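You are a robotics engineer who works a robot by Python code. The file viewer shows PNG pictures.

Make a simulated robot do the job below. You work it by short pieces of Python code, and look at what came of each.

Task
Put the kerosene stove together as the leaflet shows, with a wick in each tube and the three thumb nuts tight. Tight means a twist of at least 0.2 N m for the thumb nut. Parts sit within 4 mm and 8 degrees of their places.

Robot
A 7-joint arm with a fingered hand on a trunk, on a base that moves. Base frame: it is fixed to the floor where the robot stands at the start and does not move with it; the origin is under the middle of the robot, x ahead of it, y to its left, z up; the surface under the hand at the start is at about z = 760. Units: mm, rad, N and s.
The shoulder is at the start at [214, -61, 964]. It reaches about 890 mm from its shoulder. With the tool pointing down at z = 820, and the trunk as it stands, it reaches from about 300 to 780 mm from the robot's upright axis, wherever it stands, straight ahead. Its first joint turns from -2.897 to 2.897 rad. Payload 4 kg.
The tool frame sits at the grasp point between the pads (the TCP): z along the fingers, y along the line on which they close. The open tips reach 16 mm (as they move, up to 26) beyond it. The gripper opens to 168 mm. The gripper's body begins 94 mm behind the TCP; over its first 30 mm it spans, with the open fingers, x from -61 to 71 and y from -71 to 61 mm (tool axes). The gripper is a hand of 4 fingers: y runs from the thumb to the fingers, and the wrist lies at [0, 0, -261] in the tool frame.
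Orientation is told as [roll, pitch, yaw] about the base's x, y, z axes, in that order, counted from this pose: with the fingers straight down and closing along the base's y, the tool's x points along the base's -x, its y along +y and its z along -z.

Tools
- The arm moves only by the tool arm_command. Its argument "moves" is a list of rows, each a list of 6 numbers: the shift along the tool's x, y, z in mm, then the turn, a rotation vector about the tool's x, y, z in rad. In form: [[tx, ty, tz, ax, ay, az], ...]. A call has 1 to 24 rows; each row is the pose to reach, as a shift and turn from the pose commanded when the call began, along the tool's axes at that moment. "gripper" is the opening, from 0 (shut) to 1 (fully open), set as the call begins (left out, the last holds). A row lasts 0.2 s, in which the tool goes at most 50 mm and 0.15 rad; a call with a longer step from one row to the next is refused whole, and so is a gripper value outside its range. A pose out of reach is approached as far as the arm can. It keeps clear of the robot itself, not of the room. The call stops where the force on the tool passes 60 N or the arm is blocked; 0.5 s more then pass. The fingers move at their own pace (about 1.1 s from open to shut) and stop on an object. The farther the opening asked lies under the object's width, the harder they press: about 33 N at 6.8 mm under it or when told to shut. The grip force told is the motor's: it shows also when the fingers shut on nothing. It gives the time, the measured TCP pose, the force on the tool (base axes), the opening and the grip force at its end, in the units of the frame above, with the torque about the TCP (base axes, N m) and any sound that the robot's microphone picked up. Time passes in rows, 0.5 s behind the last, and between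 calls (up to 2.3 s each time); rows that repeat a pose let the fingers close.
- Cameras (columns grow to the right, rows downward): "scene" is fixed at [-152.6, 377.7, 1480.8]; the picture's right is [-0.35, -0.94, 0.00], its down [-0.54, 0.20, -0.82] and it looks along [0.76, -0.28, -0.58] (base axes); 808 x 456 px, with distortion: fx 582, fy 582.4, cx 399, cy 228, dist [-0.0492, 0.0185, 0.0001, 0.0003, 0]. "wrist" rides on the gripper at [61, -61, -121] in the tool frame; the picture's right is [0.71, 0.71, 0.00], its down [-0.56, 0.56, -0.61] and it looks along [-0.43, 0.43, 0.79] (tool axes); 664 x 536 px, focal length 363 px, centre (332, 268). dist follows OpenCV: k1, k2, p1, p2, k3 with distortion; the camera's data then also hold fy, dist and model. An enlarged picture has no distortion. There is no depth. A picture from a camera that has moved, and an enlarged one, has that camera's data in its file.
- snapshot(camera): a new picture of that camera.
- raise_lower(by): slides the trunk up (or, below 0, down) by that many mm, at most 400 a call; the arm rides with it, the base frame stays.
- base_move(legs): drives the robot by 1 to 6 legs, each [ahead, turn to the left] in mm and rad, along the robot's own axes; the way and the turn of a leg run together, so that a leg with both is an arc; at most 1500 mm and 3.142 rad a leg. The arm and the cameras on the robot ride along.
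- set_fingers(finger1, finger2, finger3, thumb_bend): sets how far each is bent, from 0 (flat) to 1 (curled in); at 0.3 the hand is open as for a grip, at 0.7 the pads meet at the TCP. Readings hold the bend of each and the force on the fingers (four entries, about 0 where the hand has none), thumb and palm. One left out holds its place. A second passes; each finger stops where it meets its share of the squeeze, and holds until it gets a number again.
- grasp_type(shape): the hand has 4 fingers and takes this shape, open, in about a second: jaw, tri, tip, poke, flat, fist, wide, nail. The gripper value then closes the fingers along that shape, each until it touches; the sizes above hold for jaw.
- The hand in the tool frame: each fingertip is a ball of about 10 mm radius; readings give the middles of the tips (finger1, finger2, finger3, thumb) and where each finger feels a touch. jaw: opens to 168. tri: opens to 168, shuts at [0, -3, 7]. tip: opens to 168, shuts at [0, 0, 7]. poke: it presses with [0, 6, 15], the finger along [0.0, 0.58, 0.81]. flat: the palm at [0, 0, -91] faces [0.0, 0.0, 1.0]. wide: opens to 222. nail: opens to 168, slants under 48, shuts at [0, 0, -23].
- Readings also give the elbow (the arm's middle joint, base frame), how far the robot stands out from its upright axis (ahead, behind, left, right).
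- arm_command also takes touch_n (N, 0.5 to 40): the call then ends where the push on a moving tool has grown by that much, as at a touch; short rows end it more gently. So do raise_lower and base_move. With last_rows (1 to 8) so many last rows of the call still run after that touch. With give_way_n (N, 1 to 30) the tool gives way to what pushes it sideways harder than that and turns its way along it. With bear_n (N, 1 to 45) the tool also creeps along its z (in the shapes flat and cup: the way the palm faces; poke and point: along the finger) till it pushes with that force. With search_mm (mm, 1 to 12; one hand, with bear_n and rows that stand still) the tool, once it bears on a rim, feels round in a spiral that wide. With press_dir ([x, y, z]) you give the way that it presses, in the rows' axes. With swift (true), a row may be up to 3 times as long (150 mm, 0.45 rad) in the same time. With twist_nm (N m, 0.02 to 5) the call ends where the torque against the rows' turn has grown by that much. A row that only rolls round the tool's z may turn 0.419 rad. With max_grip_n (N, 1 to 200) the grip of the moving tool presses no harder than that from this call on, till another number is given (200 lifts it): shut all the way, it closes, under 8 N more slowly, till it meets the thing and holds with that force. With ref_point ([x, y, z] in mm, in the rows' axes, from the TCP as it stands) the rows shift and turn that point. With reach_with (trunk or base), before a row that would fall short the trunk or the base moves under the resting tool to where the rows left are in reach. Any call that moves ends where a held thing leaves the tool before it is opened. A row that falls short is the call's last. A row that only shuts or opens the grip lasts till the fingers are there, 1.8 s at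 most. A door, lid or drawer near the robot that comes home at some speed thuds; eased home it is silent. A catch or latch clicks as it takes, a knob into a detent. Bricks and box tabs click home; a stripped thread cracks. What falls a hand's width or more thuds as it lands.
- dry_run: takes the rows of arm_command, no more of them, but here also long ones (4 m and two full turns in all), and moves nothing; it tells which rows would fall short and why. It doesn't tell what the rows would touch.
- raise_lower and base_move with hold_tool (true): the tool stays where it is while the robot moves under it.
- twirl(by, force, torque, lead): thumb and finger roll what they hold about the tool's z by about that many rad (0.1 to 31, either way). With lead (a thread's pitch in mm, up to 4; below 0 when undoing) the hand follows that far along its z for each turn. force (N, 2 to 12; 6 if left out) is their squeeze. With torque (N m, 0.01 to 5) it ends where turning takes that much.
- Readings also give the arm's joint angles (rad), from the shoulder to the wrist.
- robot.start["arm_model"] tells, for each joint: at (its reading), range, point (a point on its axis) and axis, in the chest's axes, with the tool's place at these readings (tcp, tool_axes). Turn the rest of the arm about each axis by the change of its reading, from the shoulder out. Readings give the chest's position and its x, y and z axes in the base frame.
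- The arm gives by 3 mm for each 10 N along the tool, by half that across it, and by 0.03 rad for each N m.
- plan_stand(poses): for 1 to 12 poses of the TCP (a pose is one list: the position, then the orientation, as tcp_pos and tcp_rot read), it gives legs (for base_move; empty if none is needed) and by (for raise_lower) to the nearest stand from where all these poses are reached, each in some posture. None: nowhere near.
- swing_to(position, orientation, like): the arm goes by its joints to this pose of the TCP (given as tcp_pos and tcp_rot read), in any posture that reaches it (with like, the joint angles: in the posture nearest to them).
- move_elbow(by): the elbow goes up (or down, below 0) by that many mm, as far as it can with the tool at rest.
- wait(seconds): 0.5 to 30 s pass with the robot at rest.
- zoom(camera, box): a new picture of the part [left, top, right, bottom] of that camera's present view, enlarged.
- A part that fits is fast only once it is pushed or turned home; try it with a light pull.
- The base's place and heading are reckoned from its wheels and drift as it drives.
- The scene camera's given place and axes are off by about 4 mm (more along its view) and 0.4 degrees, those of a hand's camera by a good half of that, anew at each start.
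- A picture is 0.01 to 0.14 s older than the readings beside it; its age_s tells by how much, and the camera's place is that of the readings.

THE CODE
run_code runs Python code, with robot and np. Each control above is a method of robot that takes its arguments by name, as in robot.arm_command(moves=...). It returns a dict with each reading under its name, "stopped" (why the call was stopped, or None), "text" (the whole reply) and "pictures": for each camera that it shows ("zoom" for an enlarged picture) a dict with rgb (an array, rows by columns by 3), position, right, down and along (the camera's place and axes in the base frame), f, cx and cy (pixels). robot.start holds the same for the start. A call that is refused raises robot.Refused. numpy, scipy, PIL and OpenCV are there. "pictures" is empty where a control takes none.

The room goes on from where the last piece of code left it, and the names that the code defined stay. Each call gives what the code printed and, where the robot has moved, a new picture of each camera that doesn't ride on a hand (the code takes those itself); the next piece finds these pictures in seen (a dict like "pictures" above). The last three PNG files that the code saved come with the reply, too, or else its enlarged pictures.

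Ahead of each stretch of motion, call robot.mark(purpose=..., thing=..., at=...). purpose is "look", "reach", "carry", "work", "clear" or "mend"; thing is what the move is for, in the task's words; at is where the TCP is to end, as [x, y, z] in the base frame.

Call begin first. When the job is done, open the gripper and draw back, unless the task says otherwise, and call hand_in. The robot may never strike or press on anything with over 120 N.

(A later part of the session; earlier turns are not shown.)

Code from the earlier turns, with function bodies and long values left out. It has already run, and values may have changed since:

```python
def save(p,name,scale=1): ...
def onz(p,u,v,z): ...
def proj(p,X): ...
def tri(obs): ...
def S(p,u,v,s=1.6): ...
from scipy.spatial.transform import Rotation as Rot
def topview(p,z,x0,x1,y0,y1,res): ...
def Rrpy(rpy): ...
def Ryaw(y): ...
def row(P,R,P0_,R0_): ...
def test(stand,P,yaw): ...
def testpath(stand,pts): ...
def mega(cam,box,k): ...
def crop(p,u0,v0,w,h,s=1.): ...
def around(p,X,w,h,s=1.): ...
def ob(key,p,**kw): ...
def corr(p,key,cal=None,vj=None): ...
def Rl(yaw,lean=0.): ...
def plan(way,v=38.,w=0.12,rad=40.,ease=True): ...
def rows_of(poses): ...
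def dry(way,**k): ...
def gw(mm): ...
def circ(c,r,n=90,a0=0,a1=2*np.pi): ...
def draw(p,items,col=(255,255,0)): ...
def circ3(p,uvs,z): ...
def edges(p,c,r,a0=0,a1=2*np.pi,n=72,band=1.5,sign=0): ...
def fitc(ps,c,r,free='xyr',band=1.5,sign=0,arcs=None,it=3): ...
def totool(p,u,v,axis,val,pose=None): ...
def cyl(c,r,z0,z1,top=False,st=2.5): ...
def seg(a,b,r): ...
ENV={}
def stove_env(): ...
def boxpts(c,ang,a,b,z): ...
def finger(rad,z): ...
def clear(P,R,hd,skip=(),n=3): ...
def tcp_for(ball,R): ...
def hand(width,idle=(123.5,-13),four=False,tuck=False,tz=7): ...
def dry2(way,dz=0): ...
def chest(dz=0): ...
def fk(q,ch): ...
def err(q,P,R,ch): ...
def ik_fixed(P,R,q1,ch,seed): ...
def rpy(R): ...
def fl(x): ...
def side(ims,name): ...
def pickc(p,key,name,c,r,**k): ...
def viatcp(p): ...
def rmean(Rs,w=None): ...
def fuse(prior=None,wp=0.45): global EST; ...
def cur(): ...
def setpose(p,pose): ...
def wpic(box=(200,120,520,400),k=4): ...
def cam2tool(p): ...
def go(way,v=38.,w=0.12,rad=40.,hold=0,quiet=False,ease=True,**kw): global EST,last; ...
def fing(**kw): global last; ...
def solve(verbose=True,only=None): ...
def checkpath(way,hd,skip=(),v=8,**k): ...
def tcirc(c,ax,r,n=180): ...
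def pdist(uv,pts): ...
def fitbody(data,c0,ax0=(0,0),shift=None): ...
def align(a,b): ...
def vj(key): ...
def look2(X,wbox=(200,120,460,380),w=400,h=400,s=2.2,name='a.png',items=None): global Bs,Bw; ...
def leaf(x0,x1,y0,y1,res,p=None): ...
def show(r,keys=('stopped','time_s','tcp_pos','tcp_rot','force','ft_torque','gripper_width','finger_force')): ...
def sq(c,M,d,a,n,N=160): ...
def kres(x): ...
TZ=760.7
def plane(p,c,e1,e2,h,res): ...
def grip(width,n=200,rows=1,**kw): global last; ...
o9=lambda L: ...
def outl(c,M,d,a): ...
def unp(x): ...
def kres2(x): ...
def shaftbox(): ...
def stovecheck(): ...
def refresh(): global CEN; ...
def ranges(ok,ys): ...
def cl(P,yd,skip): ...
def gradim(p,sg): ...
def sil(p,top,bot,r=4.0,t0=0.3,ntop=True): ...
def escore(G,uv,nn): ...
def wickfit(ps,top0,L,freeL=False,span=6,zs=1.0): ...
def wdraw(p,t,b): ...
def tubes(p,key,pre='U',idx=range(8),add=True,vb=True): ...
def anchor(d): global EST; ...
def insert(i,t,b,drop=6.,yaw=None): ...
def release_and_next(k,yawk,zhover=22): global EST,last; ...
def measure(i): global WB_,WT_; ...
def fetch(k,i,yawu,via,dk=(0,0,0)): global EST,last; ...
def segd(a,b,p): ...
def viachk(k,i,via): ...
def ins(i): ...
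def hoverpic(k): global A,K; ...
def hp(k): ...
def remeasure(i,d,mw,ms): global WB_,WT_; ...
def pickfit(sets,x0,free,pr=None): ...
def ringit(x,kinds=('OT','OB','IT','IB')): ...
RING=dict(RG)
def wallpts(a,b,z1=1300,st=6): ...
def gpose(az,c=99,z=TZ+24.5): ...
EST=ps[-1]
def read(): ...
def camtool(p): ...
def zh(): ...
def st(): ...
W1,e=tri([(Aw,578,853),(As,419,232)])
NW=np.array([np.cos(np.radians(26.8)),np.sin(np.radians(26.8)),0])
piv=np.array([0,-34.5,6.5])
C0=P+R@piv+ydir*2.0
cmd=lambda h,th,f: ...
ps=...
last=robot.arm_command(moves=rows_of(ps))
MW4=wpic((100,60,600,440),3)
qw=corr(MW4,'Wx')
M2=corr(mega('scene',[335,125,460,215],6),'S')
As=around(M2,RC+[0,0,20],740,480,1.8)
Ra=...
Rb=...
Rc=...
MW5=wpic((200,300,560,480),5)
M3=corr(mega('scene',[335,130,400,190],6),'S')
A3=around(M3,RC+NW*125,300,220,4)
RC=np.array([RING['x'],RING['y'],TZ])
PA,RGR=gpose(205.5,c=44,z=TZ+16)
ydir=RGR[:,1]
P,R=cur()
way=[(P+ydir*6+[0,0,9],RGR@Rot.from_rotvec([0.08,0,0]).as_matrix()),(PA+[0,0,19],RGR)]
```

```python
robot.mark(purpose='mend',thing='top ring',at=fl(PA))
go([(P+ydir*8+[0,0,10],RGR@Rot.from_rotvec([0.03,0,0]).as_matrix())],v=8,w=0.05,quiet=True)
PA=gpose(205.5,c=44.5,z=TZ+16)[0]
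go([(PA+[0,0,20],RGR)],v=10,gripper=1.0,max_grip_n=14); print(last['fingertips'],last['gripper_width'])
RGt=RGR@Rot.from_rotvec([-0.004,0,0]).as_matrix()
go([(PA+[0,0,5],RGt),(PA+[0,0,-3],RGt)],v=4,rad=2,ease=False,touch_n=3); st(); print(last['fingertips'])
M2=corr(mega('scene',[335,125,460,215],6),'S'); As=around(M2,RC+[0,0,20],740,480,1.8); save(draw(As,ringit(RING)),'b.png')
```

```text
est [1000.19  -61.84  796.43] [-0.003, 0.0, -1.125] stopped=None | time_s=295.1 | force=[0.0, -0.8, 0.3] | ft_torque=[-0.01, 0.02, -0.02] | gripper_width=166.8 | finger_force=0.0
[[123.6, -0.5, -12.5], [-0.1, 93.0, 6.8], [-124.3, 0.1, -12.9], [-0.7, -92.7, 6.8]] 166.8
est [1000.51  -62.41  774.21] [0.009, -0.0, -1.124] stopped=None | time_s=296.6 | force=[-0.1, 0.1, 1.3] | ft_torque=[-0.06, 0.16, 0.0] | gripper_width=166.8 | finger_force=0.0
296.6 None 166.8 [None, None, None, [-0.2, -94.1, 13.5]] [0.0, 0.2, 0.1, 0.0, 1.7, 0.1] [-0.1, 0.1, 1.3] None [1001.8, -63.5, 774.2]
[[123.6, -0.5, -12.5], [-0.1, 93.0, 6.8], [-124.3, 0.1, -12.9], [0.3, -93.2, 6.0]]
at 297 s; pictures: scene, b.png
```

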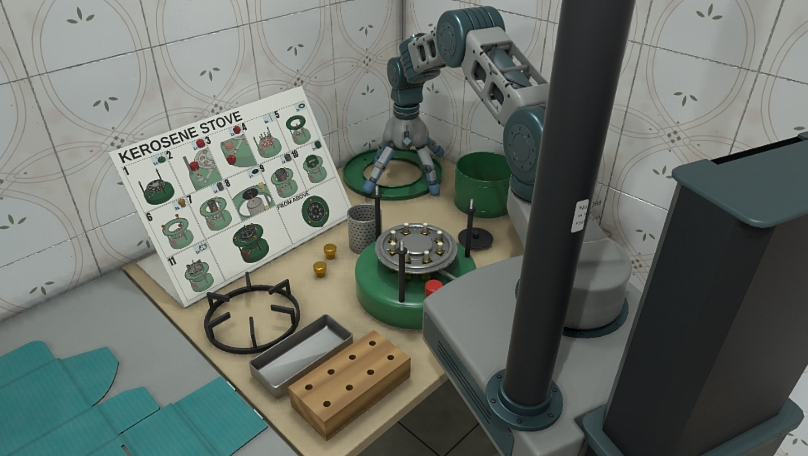

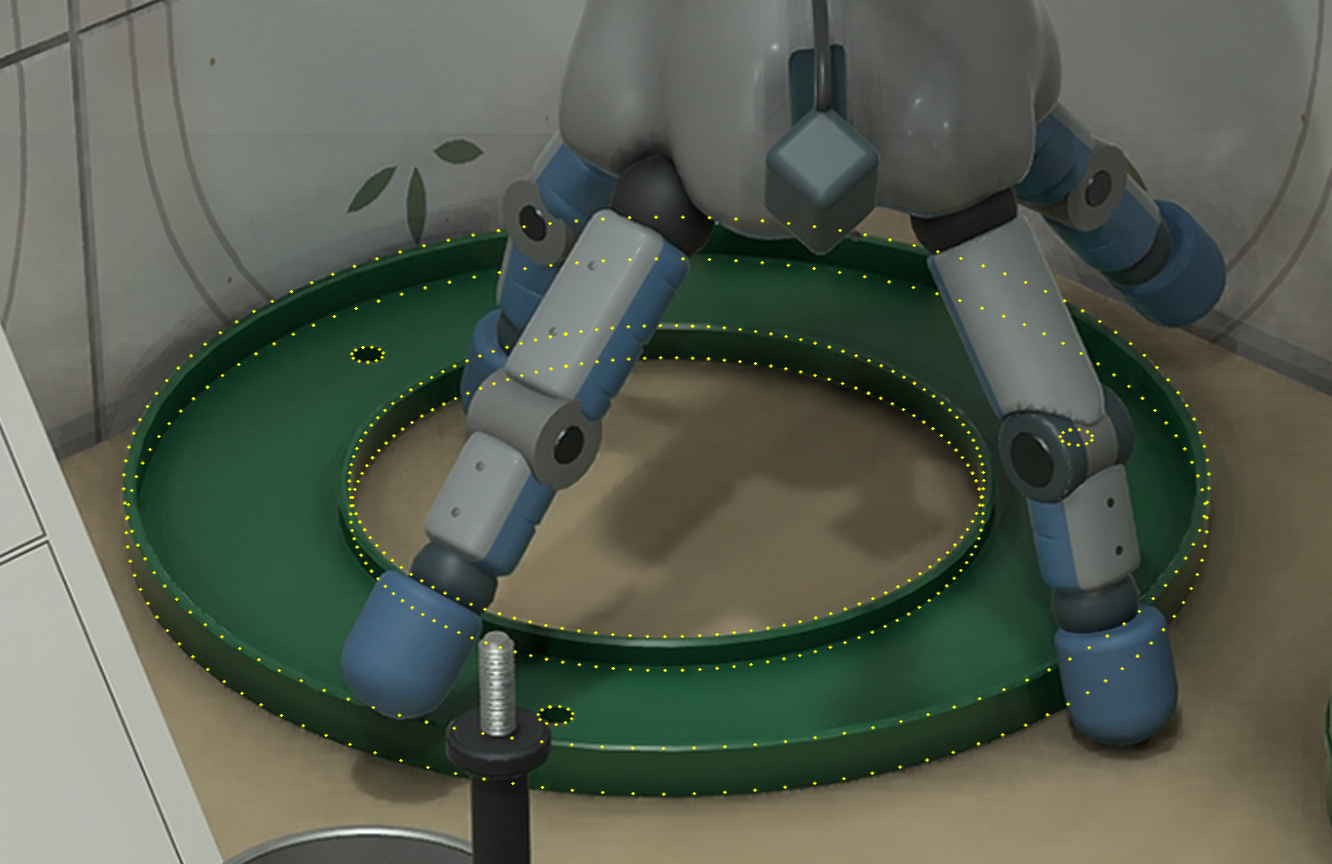

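```python
robot.mark(purpose='work',thing='top ring',at=fl(gpose(205.5,c=99,z=TZ+26)[0]))
fing(thumb_bend=0.57); st()
last=robot.arm_command(moves=[[0,0,-1.5,0,0,0],[0,0,-3.5,0,0,0]]+[[0,0,-3.5,0,0,0]]*3); st(); print(last['fingertips'],last['bend']); fuse()
M2=corr(mega('scene',[335,125,460,215],6),'S'); As=around(M2,RC+[0,0,20],740,480,1.8); save(draw(As,ringit(RING)),'b.png')
```

```text
bend [0.05, 0.3, 0.05, 0.33] tips [[123.6, -0.5, -12.5], [-0.1, 93.8, 5.8], [-124.3, 0.1, -12.9], [0.3, -92.0, 5.3]] F [0.1, 0.8, 0.0, 0.0, 0.4, 0.1] touch [None, [0.5, 92.8, 15.3], None, [-0.6, -92.4, 14.4]] force [0.1, 0.0, 0.5]
297.8 None 140.3 [None, [0.5, 92.8, 15.3], None, [-0.6, -92.4, 14.4]] [0.1, 0.8, 0.0, 0.0, 0.4, 0.1] [0.1, 0.0, 0.5] [-0.2, -0.37, 1.68] [1000.4, -62.8, 775.1]
298.7 stopped in row 3: the held thing left the tool; the commanded pose is now the measured one 139.4 None [0.0, 0.2, 0.0, 0.1, 0.0, 0.1] [0.6, 1.1, -0.7] None [1000.6, -62.8, 775.6]
[[123.6, -0.5, -12.5], [-0.1, 93.8, 5.8], [-124.3, 0.1, -12.9], [-0.1, -91.4, 4.7]] [0.05, 0.3, 0.05, 0.35]
at 299 s; pictures: scene, b.png
```

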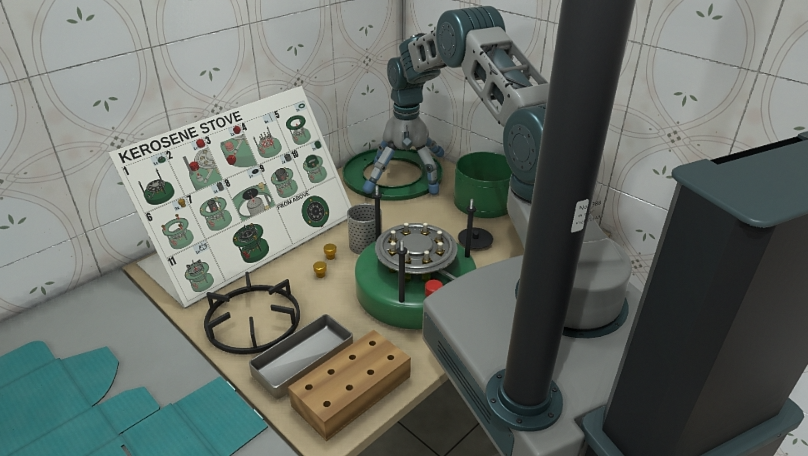

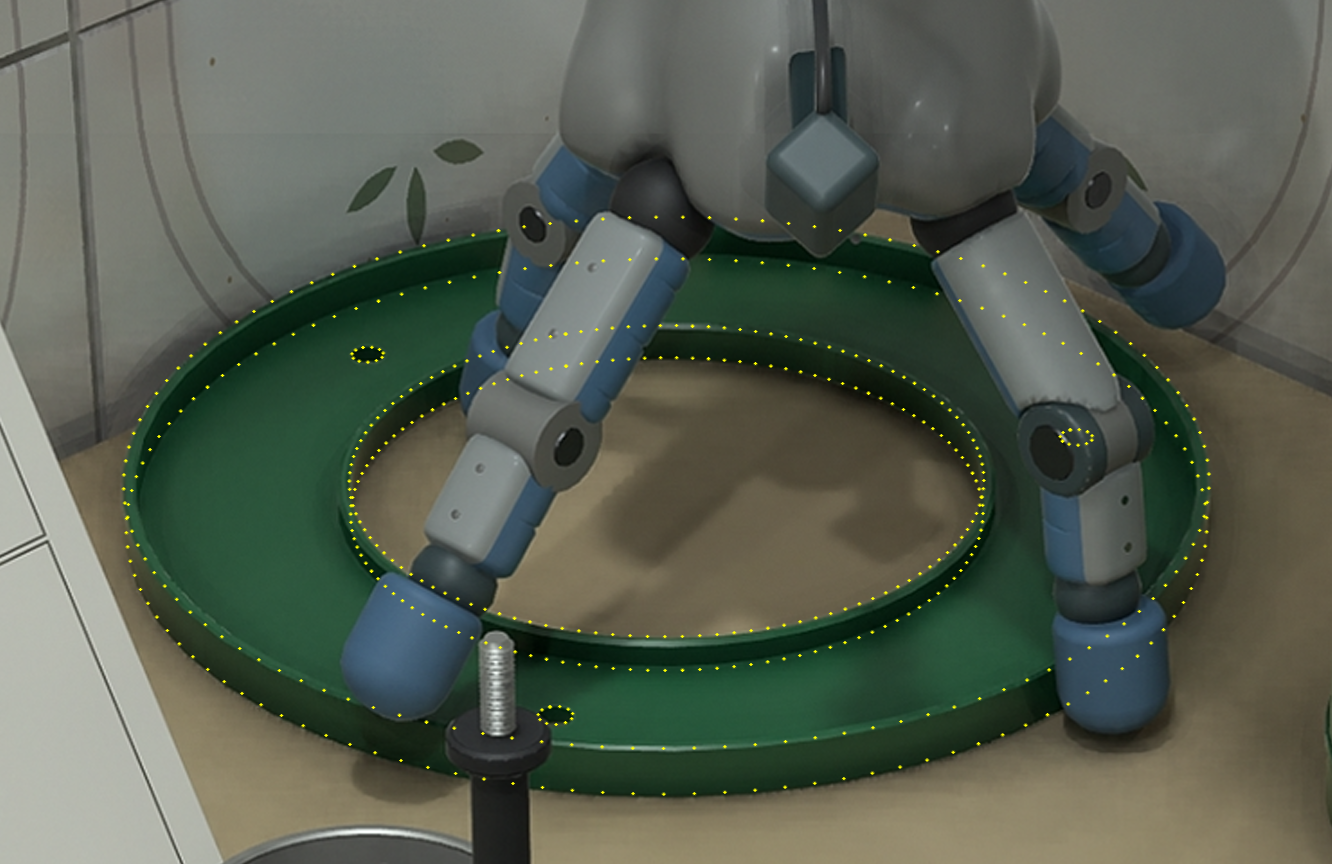

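```python
PJ,RJ=gpose(196.5,c=101,z=TZ+14.3); yJ=RJ[:,1]; P,R=cur()
print(clear(PJ,RJ,hand(168,four=True),skip=('table',),n=4), clear(PJ+[0,0,14]+yJ*9,RJ@Rot.from_rotvec([.17,0,0]).as_matrix(),hand(168,four=True),skip=('table','ring'),n=3))
way=[(P*.5+PJ*.5+[0,0,20]+[0,4,0],RJ),(PJ+[0,0,19],RJ)]
robot.mark(purpose='mend',thing='top ring',at=fl(PJ))
go([(P+[0,0,19],R)],v=10,gripper=1.0,quiet=True)
last=robot.grasp_type(shape='jaw'); print(last['fingertips']); fuse(EST[0])
checkpath(way,hand(168,four=True),rad=10,skip=('ring',))
```

```text
[(0.2, 'ring', 'f1'), (20.5, 'drum', 'th'), (37.9, 'leaflet', 'f1'), (60.2, 'wallR', 'f3')] [(24.1, 'drum', 'th'), (37.6, 'leaflet', 'f1'), (58.9, 'wallR', 'f3')]
[[94.1, 0.4, 5.9], [0.4, 93.7, 7.2], [-93.8, 0.1, 6.1], [0.4, -93.9, 7.9]]
clearance {'table': (14.4, 'th', [995.0, -63.0, 794.0])}
at 301 s; pictures: scene
```

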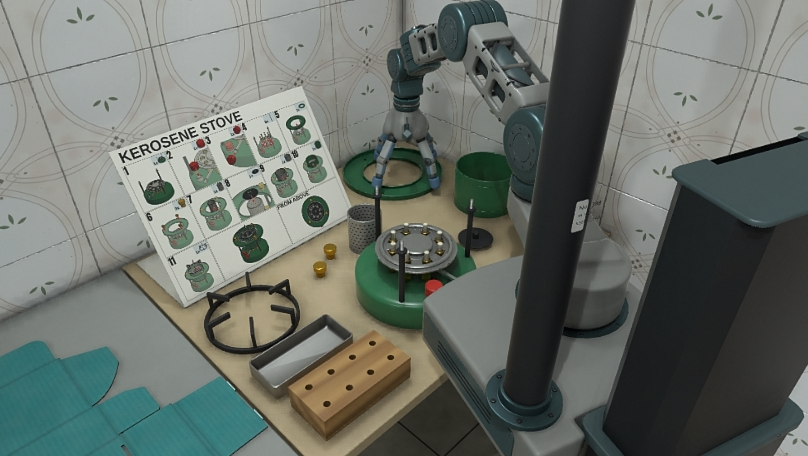

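```python
PJ,RJ=gpose(196.5,c=105,z=TZ+14.3)
go([(PJ+[0,0,19],RJ)],v=16,w=0.06,quiet=True)
go([(PJ+[0,0,4],RJ),(PJ+[0,0,-4],RJ)],v=4,rad=2,ease=False,touch_n=3); st(); print(last['fingertips'])
P,R=cur(); go([(P+yJ*16+[0,0,0.2],RJ)],v=2.5,ease=False,touch_n=6); st(); print(last['fingertips'],(cur()[0]-RC)@yJ)
```

```text
est [938.99 -71.65 775.85] [-0.002, 0.002, -1.281] stopped=stopped in row 6: the force on the tool changed by as much a | time_s=304.8 | force=[-0.3, -0.4, 2.1] | ft_torque=[-0.04, -0.01, 0.0] | gripper_width=167.4 | finger_force=0.0
304.8 stopped in row 6: the force on the tool changed by as much as was asked; the commanded pose now lies on the row's line, as far along as the tool got 167.4 [[93.8, -0.3, 15.6], [0.1, 94.3, 15.4], [-93.3, 0.1, 15.1], None] [0.4, 0.5, 0.8, 0.1, 0.2, 0.0] [-0.3, -0.4, 2.1] None [939.4, -71.9, 776.0]
[[94.1, 0.0, 6.4], [-0.9, 93.4, 6.3], [-94.0, 0.0, 7.5], [0.0, -93.4, 6.0]]
est [953.02 -68.23 777.54] [-0.003, 0.001, -1.289] stopped=stopped in row 7: the force on the tool changed by as much a | time_s=307.3 | force=[-3.6, -1.8, 1.1] | ft_torque=[0.04, -0.31, -0.05] | gripper_width=166.6 | finger_force=0.1
307.3 stopped in row 7: the force on the tool changed by as much as was asked; the commanded pose now lies on the row's line, as far along as the tool got 166.6 [None, None, [-91.0, 3.2, 5.5], None] [0.1, 0.1, 0.8, 0.0, 0.1, 0.0] [-3.6, -1.8, 1.1] None [953.0, -68.5, 777.5]
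[[93.8, 0.1, 6.6], [-0.9, 93.4, 6.3], [-94.7, -0.2, 6.2], [0.1, -92.8, 6.9]] -90.49411536937647
at 308 s; pictures: scene
```

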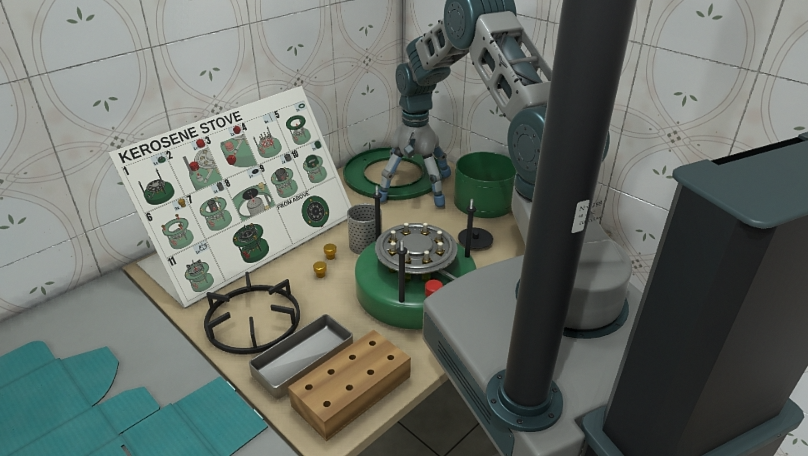

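```python
last=robot.wait(seconds=0.5); st(); print(last['fingertips'],last['ft_torque']); fuse(); print(cur()[0])
MW4=wpic((0,0,664,536),3); qw=corr(MW4,'Wx'); Aw=crop(qw,0,0,1990,1450,.7); save(draw(Aw,ringit(RING)),'a.png')
M2=corr(mega('scene',[335,125,460,215],6),'S'); As=around(M2,RC+[0,0,10],740,480,1.8); save(draw(As,ringit(RING)),'b.png')
```

```text
308.3 None 167.0 None [0.0, 0.0, 0.0, 0.0, 0.0, 0.1] [-3.3, -2.7, 3.3] [-4.18, -2.23, 3.57] [953.1, -68.6, 777.8]
[[93.8, 0.1, 6.6], [-0.9, 93.4, 6.3], [-95.1, -0.8, 6.6], [0.1, -92.8, 6.9]] [-0.08, -0.09, -0.08]
[952.93 -68.13 776.7 ]
at 309 s; pictures: scene, a.png, b.png
```

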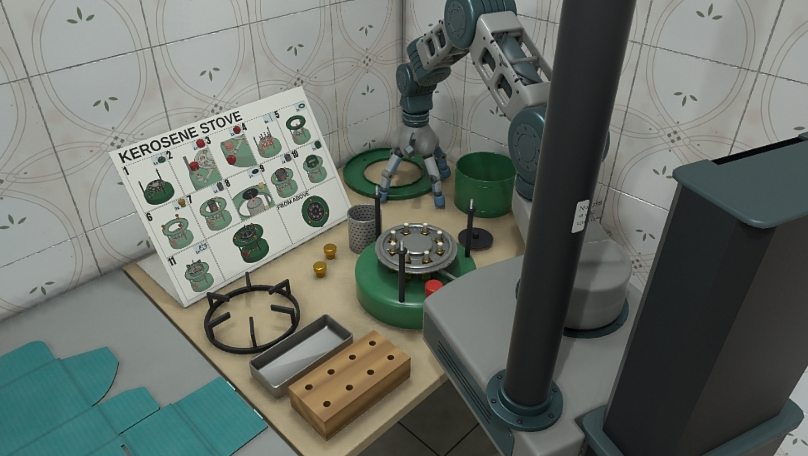

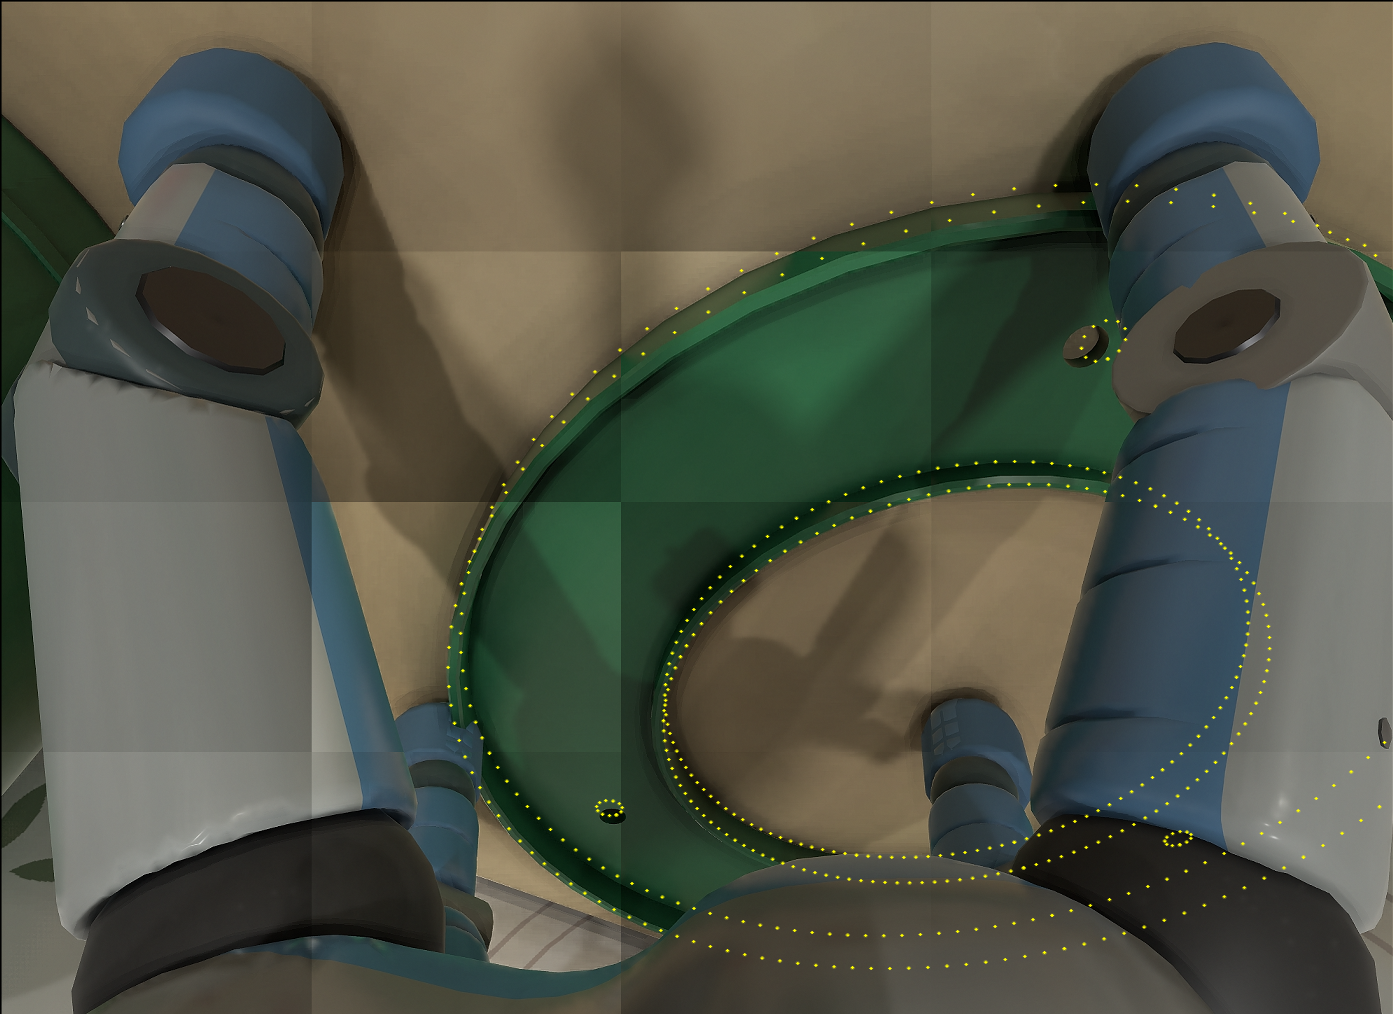

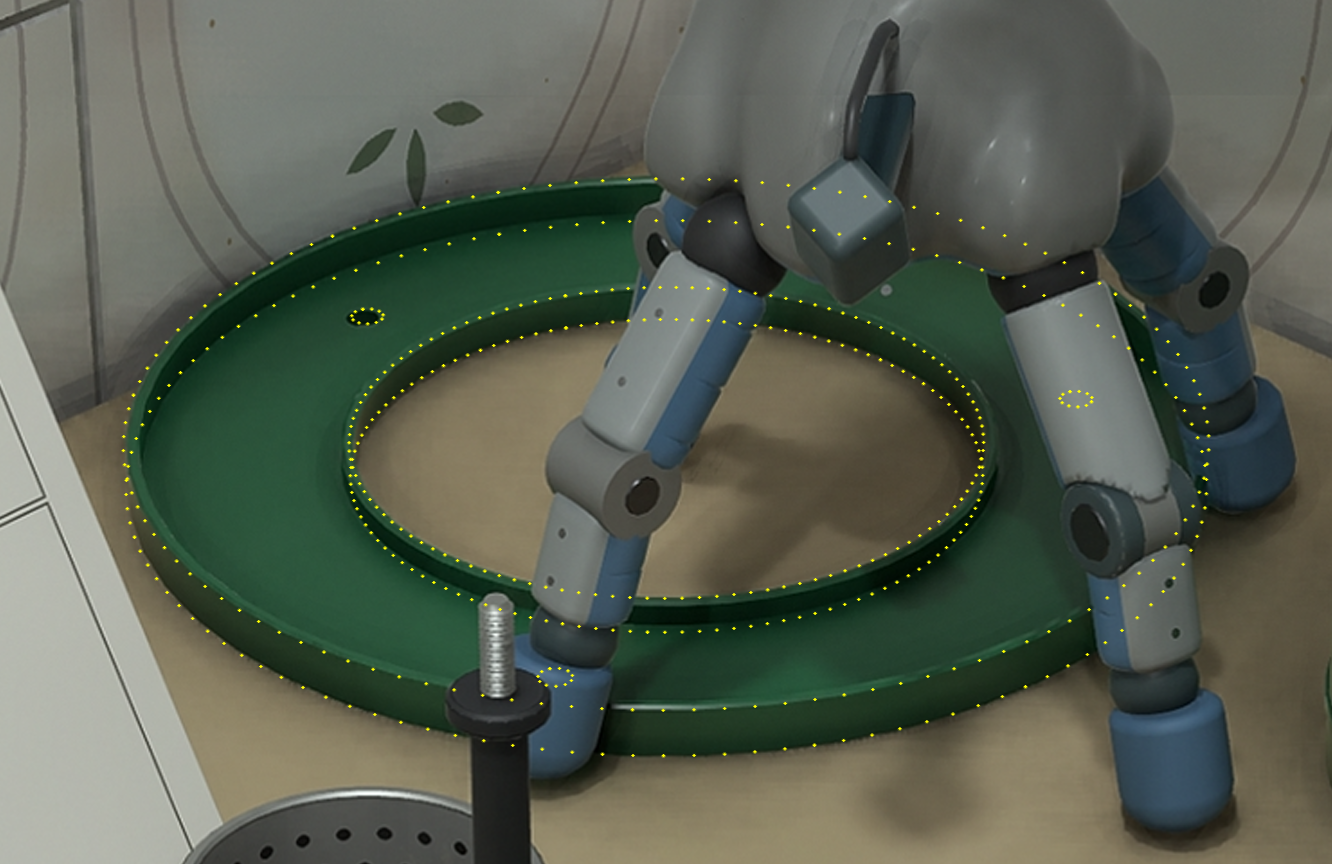

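```python
robot.mark(purpose='work',thing='top ring',at=fl(cur()[0]+[0,0,18]))
last=robot.arm_command(moves=[[0,2,0.5,0,0,0]]+[[0,4,1,0,0,0]]*3); st(); print(last['fingertips'],last['ft_torque'])
last=robot.arm_command(moves=[[0,0,-2,0,0,0],[0,0,-4,0,0,0]]+[[0,0,-6,0,0,0]]*3); st(); print(last['fingertips'],last['ft_torque']); fuse()
M2=corr(mega('scene',[335,125,460,215],6),'S'); As=around(M2,RC+[0,0,10],740,480,1.8); save(draw(As,ringit(RING)),'b.png')
```

```text
309.7 None 167.6 [[91.8, 3.2, 4.3], None, [-92.3, 3.2, 4.0], None] [1.0, 0.0, 2.6, 0.1, 0.1, 0.0] [-6.0, -3.2, 2.9] [-6.02, -3.62, 6.04] [955.4, -67.2, 775.4]
[[95.0, -0.1, 5.8], [-0.9, 93.4, 6.3], [-96.0, 0.4, 4.9], [-0.3, -94.3, 6.7]] [0.08, -0.48, -0.06]
311.5 None 167.6 [[90.9, 4.1, 10.5], None, [-92.3, 2.0, 9.4], None] [1.7, 0.0, 2.6, 0.0, 0.0, 0.0] [-2.6, -1.3, 2.4] [-3.02, -1.44, 3.9] [956.9, -66.2, 782.2]
[[94.0, -0.1, 6.0], [-0.9, 93.4, 6.3], [-94.7, 0.2, 6.6], [-0.3, -94.3, 6.7]] [-0.09, -0.03, -0.02]
at 311 s; pictures: scene, b.png
```

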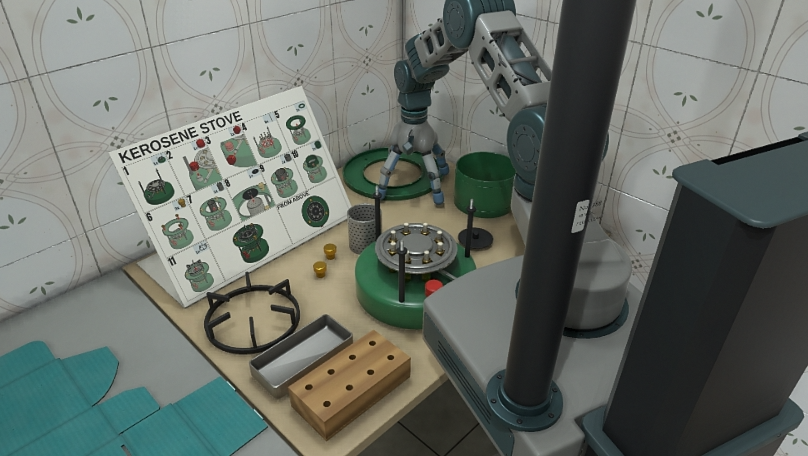

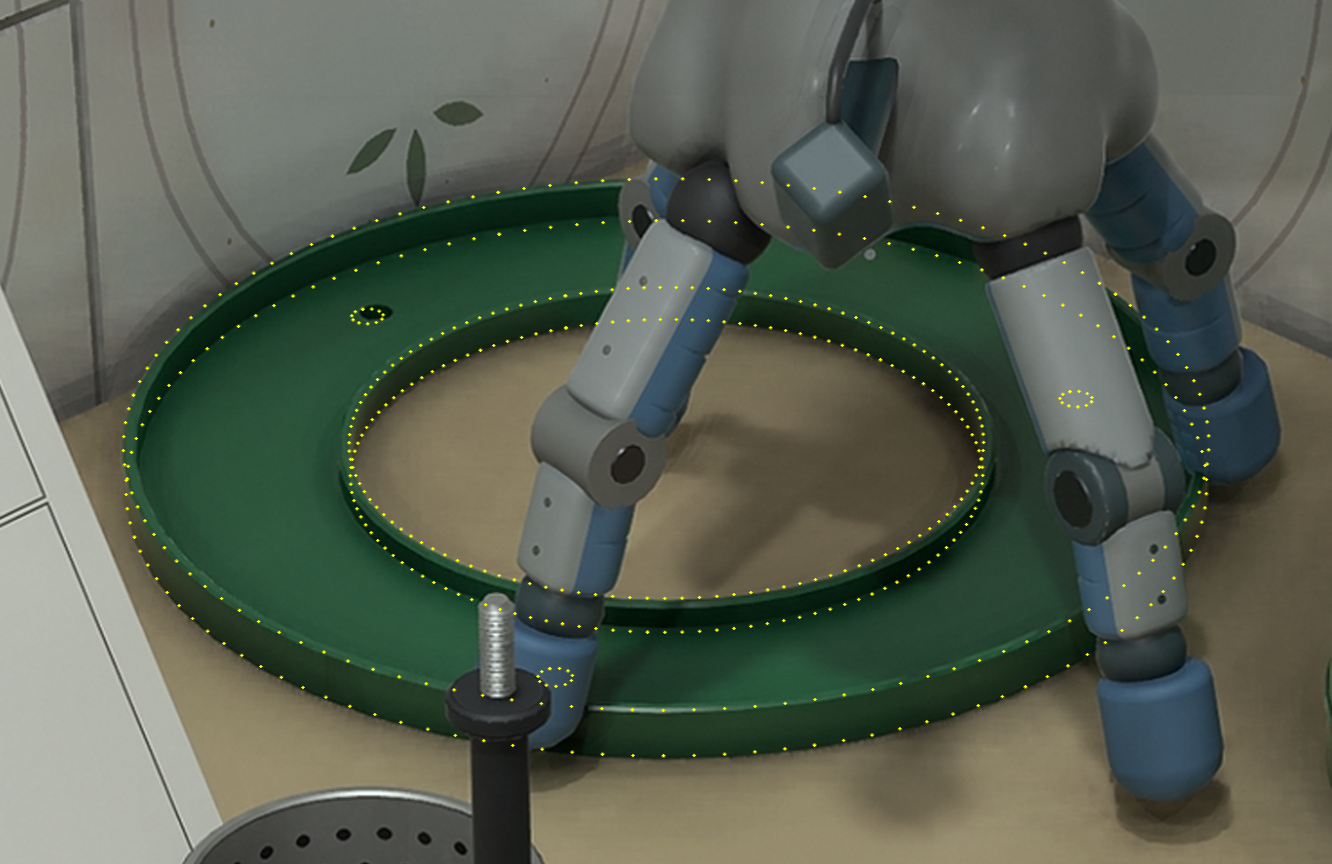

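```python
def st2(tag=''):
    F=np.array(last.get('mean force') or last['force']); P=np.array(last['tcp_pos'])
    print(tag,last['stopped'],'c',round(-(P-RC)@yJ,1),'z',P[2],'Fy',round(F@yJ,1),'Fx',round(F@RJ[:,0],1),'Fz',F[2],'T',last['ft_torque'],'ff',last['finger forces'],'\n   touch',last.get('touch'),'tips',last['fingertips'][0],last['fingertips'][2])
robot.mark(purpose='mend',thing='top ring',at=fl(gpose(196.5,c=86,z=776)[0]))
go([(gpose(196.5,c=99,z=782)[0],RJ),(gpose(196.5,c=99,z=776.2)[0],RJ)],v=5,rad=3,hold=2,quiet=True); st2('back')
go([(gpose(196.5,c=88,z=776.2)[0],RJ)],v=3,hold=2,quiet=True); st2('in1')
last=robot.arm_command(moves=[[0,2.5,0,0,0,0]]+[[0,5,0,0,0,0]]*3); st2('in2')
for k in range(3):
    last=robot.arm_command(moves=[[0,0,-1.5,0,0,0]]*3); st2(f'up{k}')
fuse()
```

```text
back None c 98.0 z 776.1 Fy 0.2 Fx 0.3 Fz 2.67 T [-0.01, 0.01, -0.02] ff [0.9, 0.4, 0.8, 0.0, 0.5, 0.0] 
   touch [[94.8, 0.0, 14.2], [0.3, 94.0, 14.9], [-92.3, 0.7, 14.9], [-0.8, -93.7, 15.1]] tips [94.1, -0.4, 7.2] [-93.1, 0.3, 6.8]
in1 None c 90.6 z 776.4 Fy -4.4 Fx -0.4 Fz 6.07 T [-0.64, 1.07, -0.32] ff [0.0, 0.0, 1.0, 0.0, 0.0, 0.1] 
   touch [None, None, [-91.3, 3.4, 4.5], None] tips [93.4, 0.0, 5.9] [-95.8, 0.4, 4.6]
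in2 None c 86.0 z 776.2 Fy -7.5 Fx -2.0 Fz 5.8 T [0.07, -0.12, -0.14] ff [1.1, 0.0, 3.4, 0.1, 0.0, 0.0] 
   touch [[89.4, 4.2, 4.4], None, [-93.6, 2.9, 3.8], None] tips [94.7, 0.2, 5.9] [-97.7, -0.4, 6.0]
up0 None c 86.7 z 775.5 Fy -7.4 Fx -1.6 Fz 4.63 T [-0.56, 1.0, -0.31] ff [1.3, 0.0, 3.0, 0.0, 0.1, 0.1] 
   touch [[90.6, 3.9, 4.0], None, [-92.7, 3.1, 4.7], None] tips [96.2, 0.1, 6.3] [-97.7, -0.4, 6.0]
up1 None c 85.9 z 778.6 Fy -7.2 Fx -1.0 Fz 3.7 T [-0.07, -0.02, -0.11] ff [1.3, 0.0, 2.8, 0.1, 0.1, 0.0] 
   touch [[90.5, 3.1, 6.0], None, [-92.8, 2.6, 6.8], None] tips [94.8, -0.2, 5.8] [-95.8, 0.9, 5.0]
up2 None c 86.1 z 780.8 Fy -4.9 Fx -1.0 Fz 3.13 T [-0.33, -0.04, -0.11] ff [2.7, 0.1, 5.5, 0.0, 0.0, 0.1] 
   touch [[90.8, 2.9, 6.9], None, [-94.2, 1.8, 8.5], None] tips [94.0, 0.3, 5.8] [-96.0, -0.2, 5.9]
at 320 s; pictures: scene
```

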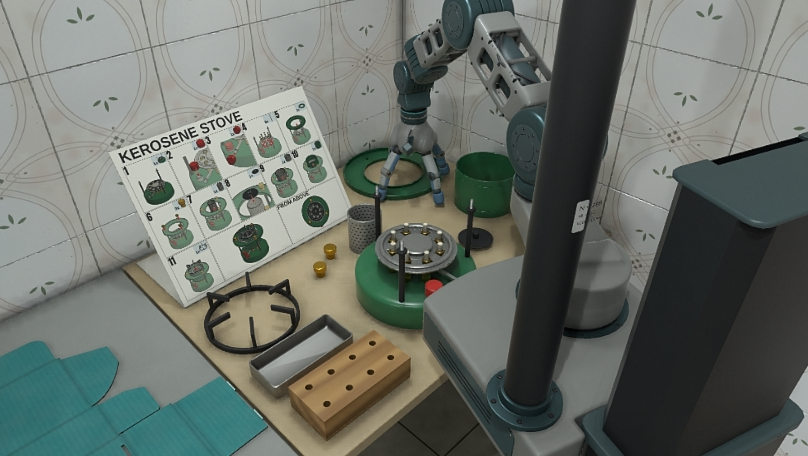

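```python
P,R=cur(); robot.mark(purpose='mend',thing='top ring',at=fl(RC+[-3,-1,9]))
RW=Ryaw(RING['yaw']-np.radians(45))
way=[(P-yJ*5+[0,0,16],RJ),(P*.45+RC*.55+[0,0,30],Ryaw(np.radians(-55))),(RC+[-4,-2,36],RW)]
checkpath(way,hand(168,four=True),rad=15,skip=('ring','table')); print(clear(RC+[-4,-2,36],RW,hand(222,four=True,tz=-12),skip=('ring','table')))
go(way,rad=15,v=22,w=0.11)
MW4=wpic((0,0,664,536),3); qw=corr(MW4,'Wx'); Aw=crop(qw,0,0,1990,1300,.7); save(draw(Aw,ringit(RING)),'a.png')
```

```text
clearance {}
[(29.1, 'wallB', 'f2'), (49.6, 'wallR', 'th'), (67.9, 'leaflet', 'f1')]
est [1038.54  -44.66  795.98] [0.009, 0.007, -0.314] stopped=None | time_s=323.0 | force=[0.6, -0.3, 0.2] | ft_torque=[-0.03, -0.01, -0.03] | gripper_width=168.0 | finger_force=0.1
at 323 s; pictures: scene, a.png
```

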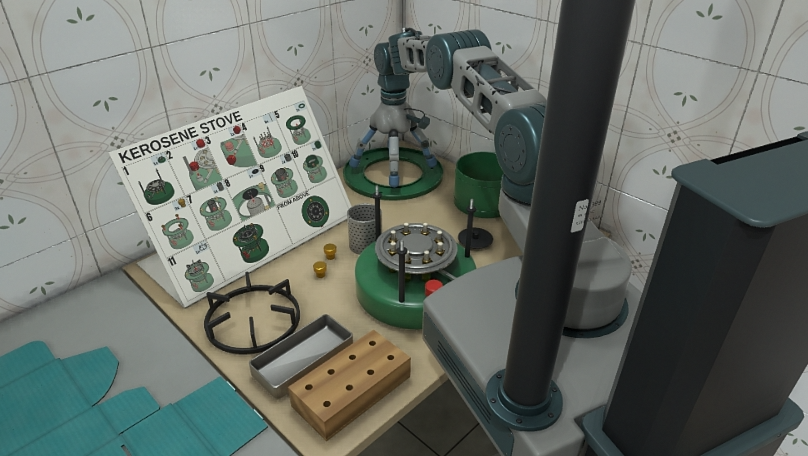

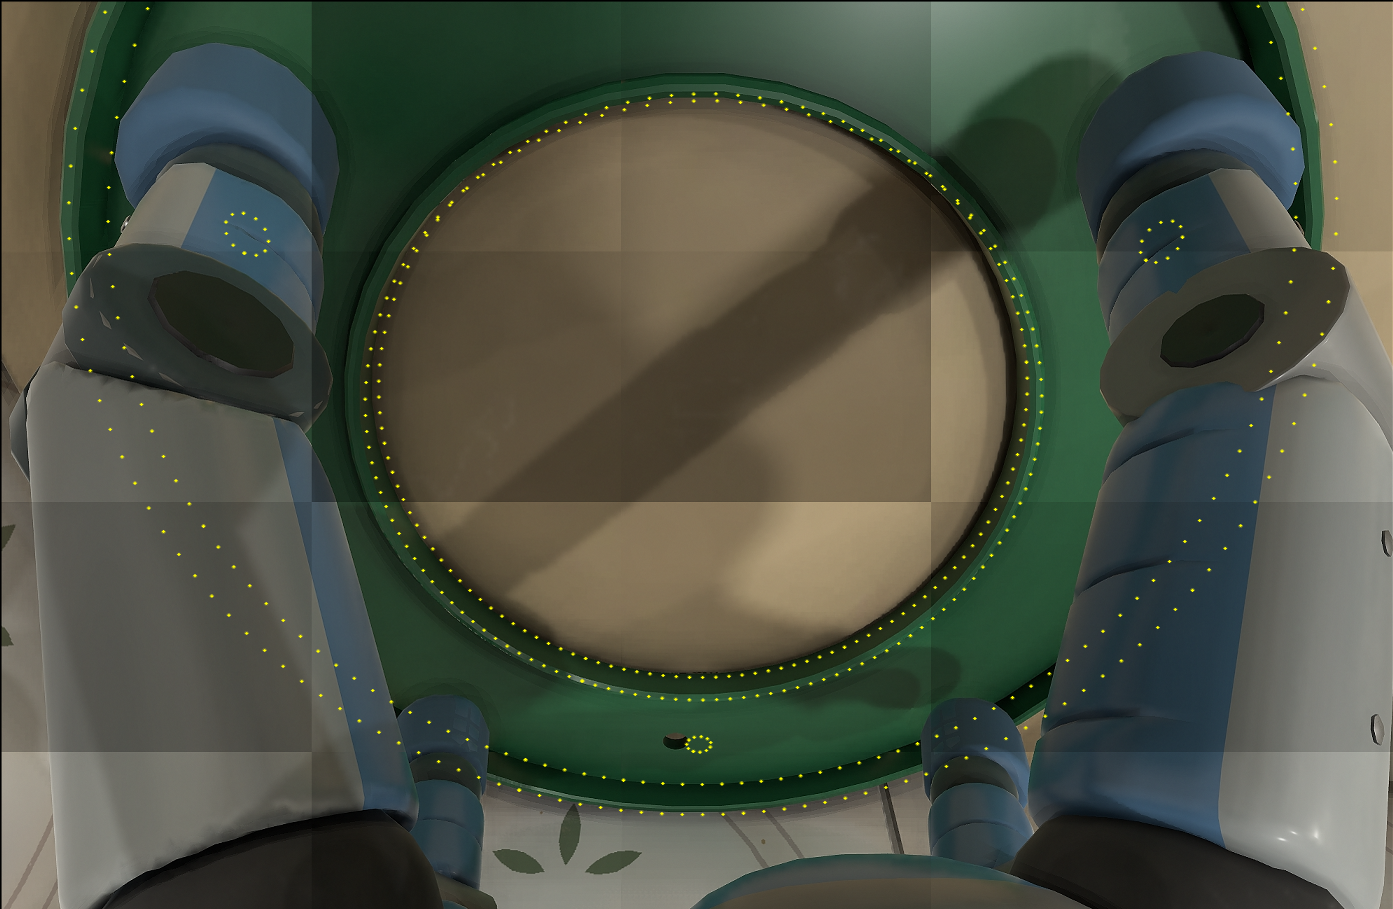

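```python
s5=[(Aw,'H0',[(676,741)]),(Aw,'IB',[(690,672),(373,400),(1006,400)]),(Aw,'IT',[(690,694),(695,97)]),(Aw,'OT',[(62,215),(1323,215),(690,811)])]
R6=pickfit(s5,RING,['x','y','z','yaw']); RING.update(x=R6['x'],y=R6['y'],yaw=R6['yaw']); RC=np.array([R6['x'],R6['y'],TZ]); print(np.degrees(R6['yaw']))
RW=Ryaw(RING['yaw']-np.radians(45)); PGi=RC+[-1,-.5,0]
go([(PGi+[0,0,25],RW),(PGi+[0,0,16.5],RW)],v=4,rad=2,hold=2,quiet=True,max_grip_n=12); st(); print(last['fingertips'])
last=robot.arm_command(moves=[[0,0,0,0,0,0]],gripper=0.); st(); print(last['fingertips'],last['finger_force'])
last=robot.wait(seconds=0.5); st(); print(last['fingertips'],last['finger_force'])
```

```text
{'x': (1040.462, 0.257), 'y': (-44.293, 0.233), 'z': (759.823, 0.231), 'yaw': (0.412, 0.003)} rms 0.7
23.623389799765317
324.7 None 167.4 [[95.0, 0.3, 15.4], [0.5, 94.1, 14.9], [-93.4, 0.1, 15.2], [0.3, -94.1, 14.5]] [1.5, 0.9, 1.1, 0.1, 0.8, 0.0] [0.9, 0.8, 4.4] [0.39, 0.01, 4.45] [1039.3, -44.5, 778.7]
[[93.5, -0.2, 6.9], [-0.9, 93.4, 6.3], [-93.2, -0.2, 6.6], [0.3, -94.4, 6.4]]
325.5 None 147.1 [[86.8, 0.0, 14.7], [0.0, 85.2, 15.7], [-82.2, 0.1, 13.0], [-0.9, -79.2, 12.1]] [1.0, 0.9, 1.1, 0.0, 1.7, 0.0] [-0.1, -0.4, 3.5] [0.19, -0.11, 3.99] [1039.3, -44.6, 778.4]
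[[86.0, -0.2, 6.1], [0.1, 85.2, 6.0], [-85.7, -0.7, 5.8], [-0.2, -84.0, 6.3]] 0.1
326.0 None 146.9 [[77.3, 0.1, 11.7], [-0.2, 79.0, 11.1], [-80.7, -0.6, 11.7], [-0.9, -79.5, 12.2]] [2.2, 1.7, 1.6, 0.1, 2.0, 0.1] [-0.8, -0.1, 4.7] [0.19, 0.08, 4.48] [1039.2, -44.5, 778.8]
[[82.1, 0.3, 6.3], [0.2, 83.3, 5.6], [-85.5, 0.5, 6.9], [-0.2, -84.0, 6.3]] 4.4
at 326 s; pictures: scene
```

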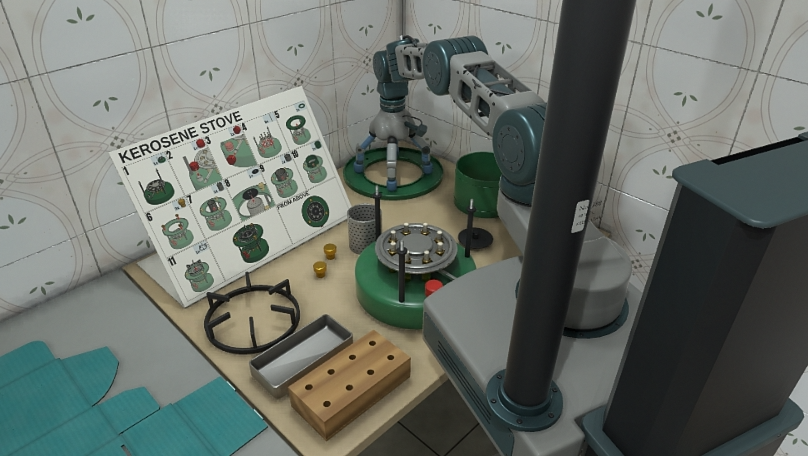

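```python
last=robot.wait(seconds=0.5); st(); print(last['fingertips'],last['finger_force'])
Z=[zh()]
robot.mark(purpose='carry',thing='top ring',at=fl([614.4,62,950]))
last=robot.arm_command(moves=[[0,0,-1.5,0,0,0],[0,0,-3.5,0,0,0]]+[[0,0,-5.5,0,0,0]]*3); st(); print(last['fingertips'],last['finger_force']); Z.append(zh()); fuse()
side([z['rgb'] for z in Z],'a.png')
```

```text
326.5 None 144.1 [[77.9, -0.4, 12.0], [-0.3, 75.4, 10.2], [-77.7, -0.8, 9.4], [-0.5, -76.3, 10.3]] [4.5, 4.5, 4.5, 0.1, 4.5, 0.0] [0.5, -0.6, 4.7] [0.42, 0.5, 4.9] [1039.4, -44.5, 779.0]
[[80.6, -0.6, 6.5], [-0.3, 82.3, 5.8], [-83.5, -0.4, 6.2], [0.3, -83.5, 6.0]] 5.2
328.0 None 141.6 [[74.2, -0.2, 15.3], [-0.9, 72.7, 14.8], [-75.2, 0.2, 16.4], [0.3, -75.9, 15.2]] [2.5, 2.3, 2.0, 0.0, 2.4, 0.0] [-1.2, 0.2, 7.9] [-1.25, 0.06, 7.07] [1040.2, -44.1, 784.5]
[[76.2, 0.0, 8.3], [-0.3, 74.8, 7.6], [-75.7, -0.2, 8.1], [-0.5, -78.9, 8.0]] 7.0
at 328 s; pictures: scene, a.png
```

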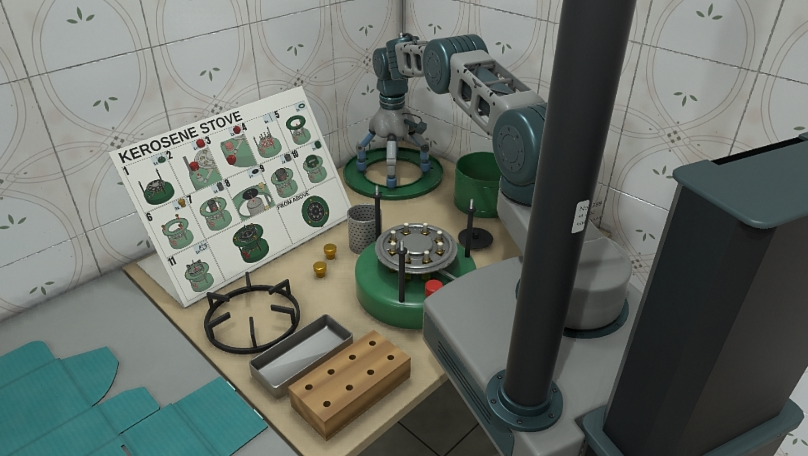

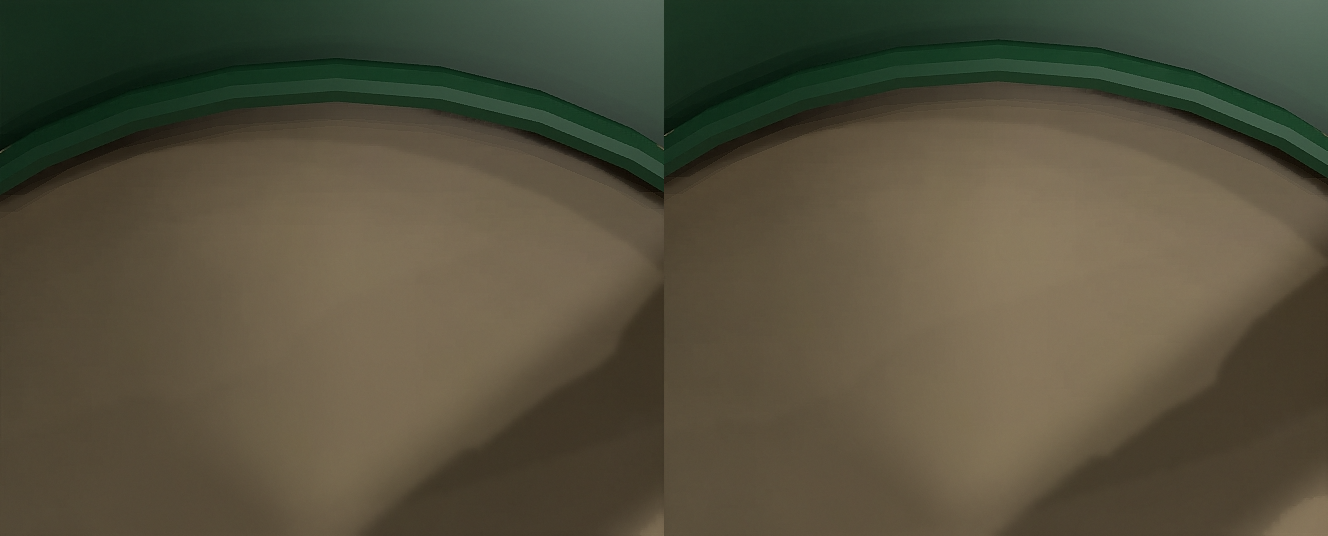

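```python
P,R=cur(); PGi=RC+[-2.5,-1.2,0]
robot.mark(purpose='mend',thing='top ring',at=fl(PGi+[0,0,6]))
go([(PGi+[0,0,31],RW)],v=8,gripper=1.0,max_grip_n=200,quiet=True)
last=robot.grasp_type(shape='wide'); 
last=robot.arm_command(moves=[[0,0,0,0,0,0]],gripper=190/222); print(last['gripper_width'],last['fingertips'])
fuse(EST[0])
MW4=wpic((0,0,664,536),3); qw=corr(MW4,'Wx'); Aw=crop(qw,0,0,1990,1300,.7); save(draw(Aw,ringit(RING)),'a.png')
```

```text
188.1 [[102.5, -0.3, 1.1], [-0.1, 104.0, 1.2], [-104.5, -0.4, 0.7], [0.0, -104.4, -0.3]]
at 331 s; pictures: scene, a.png
```

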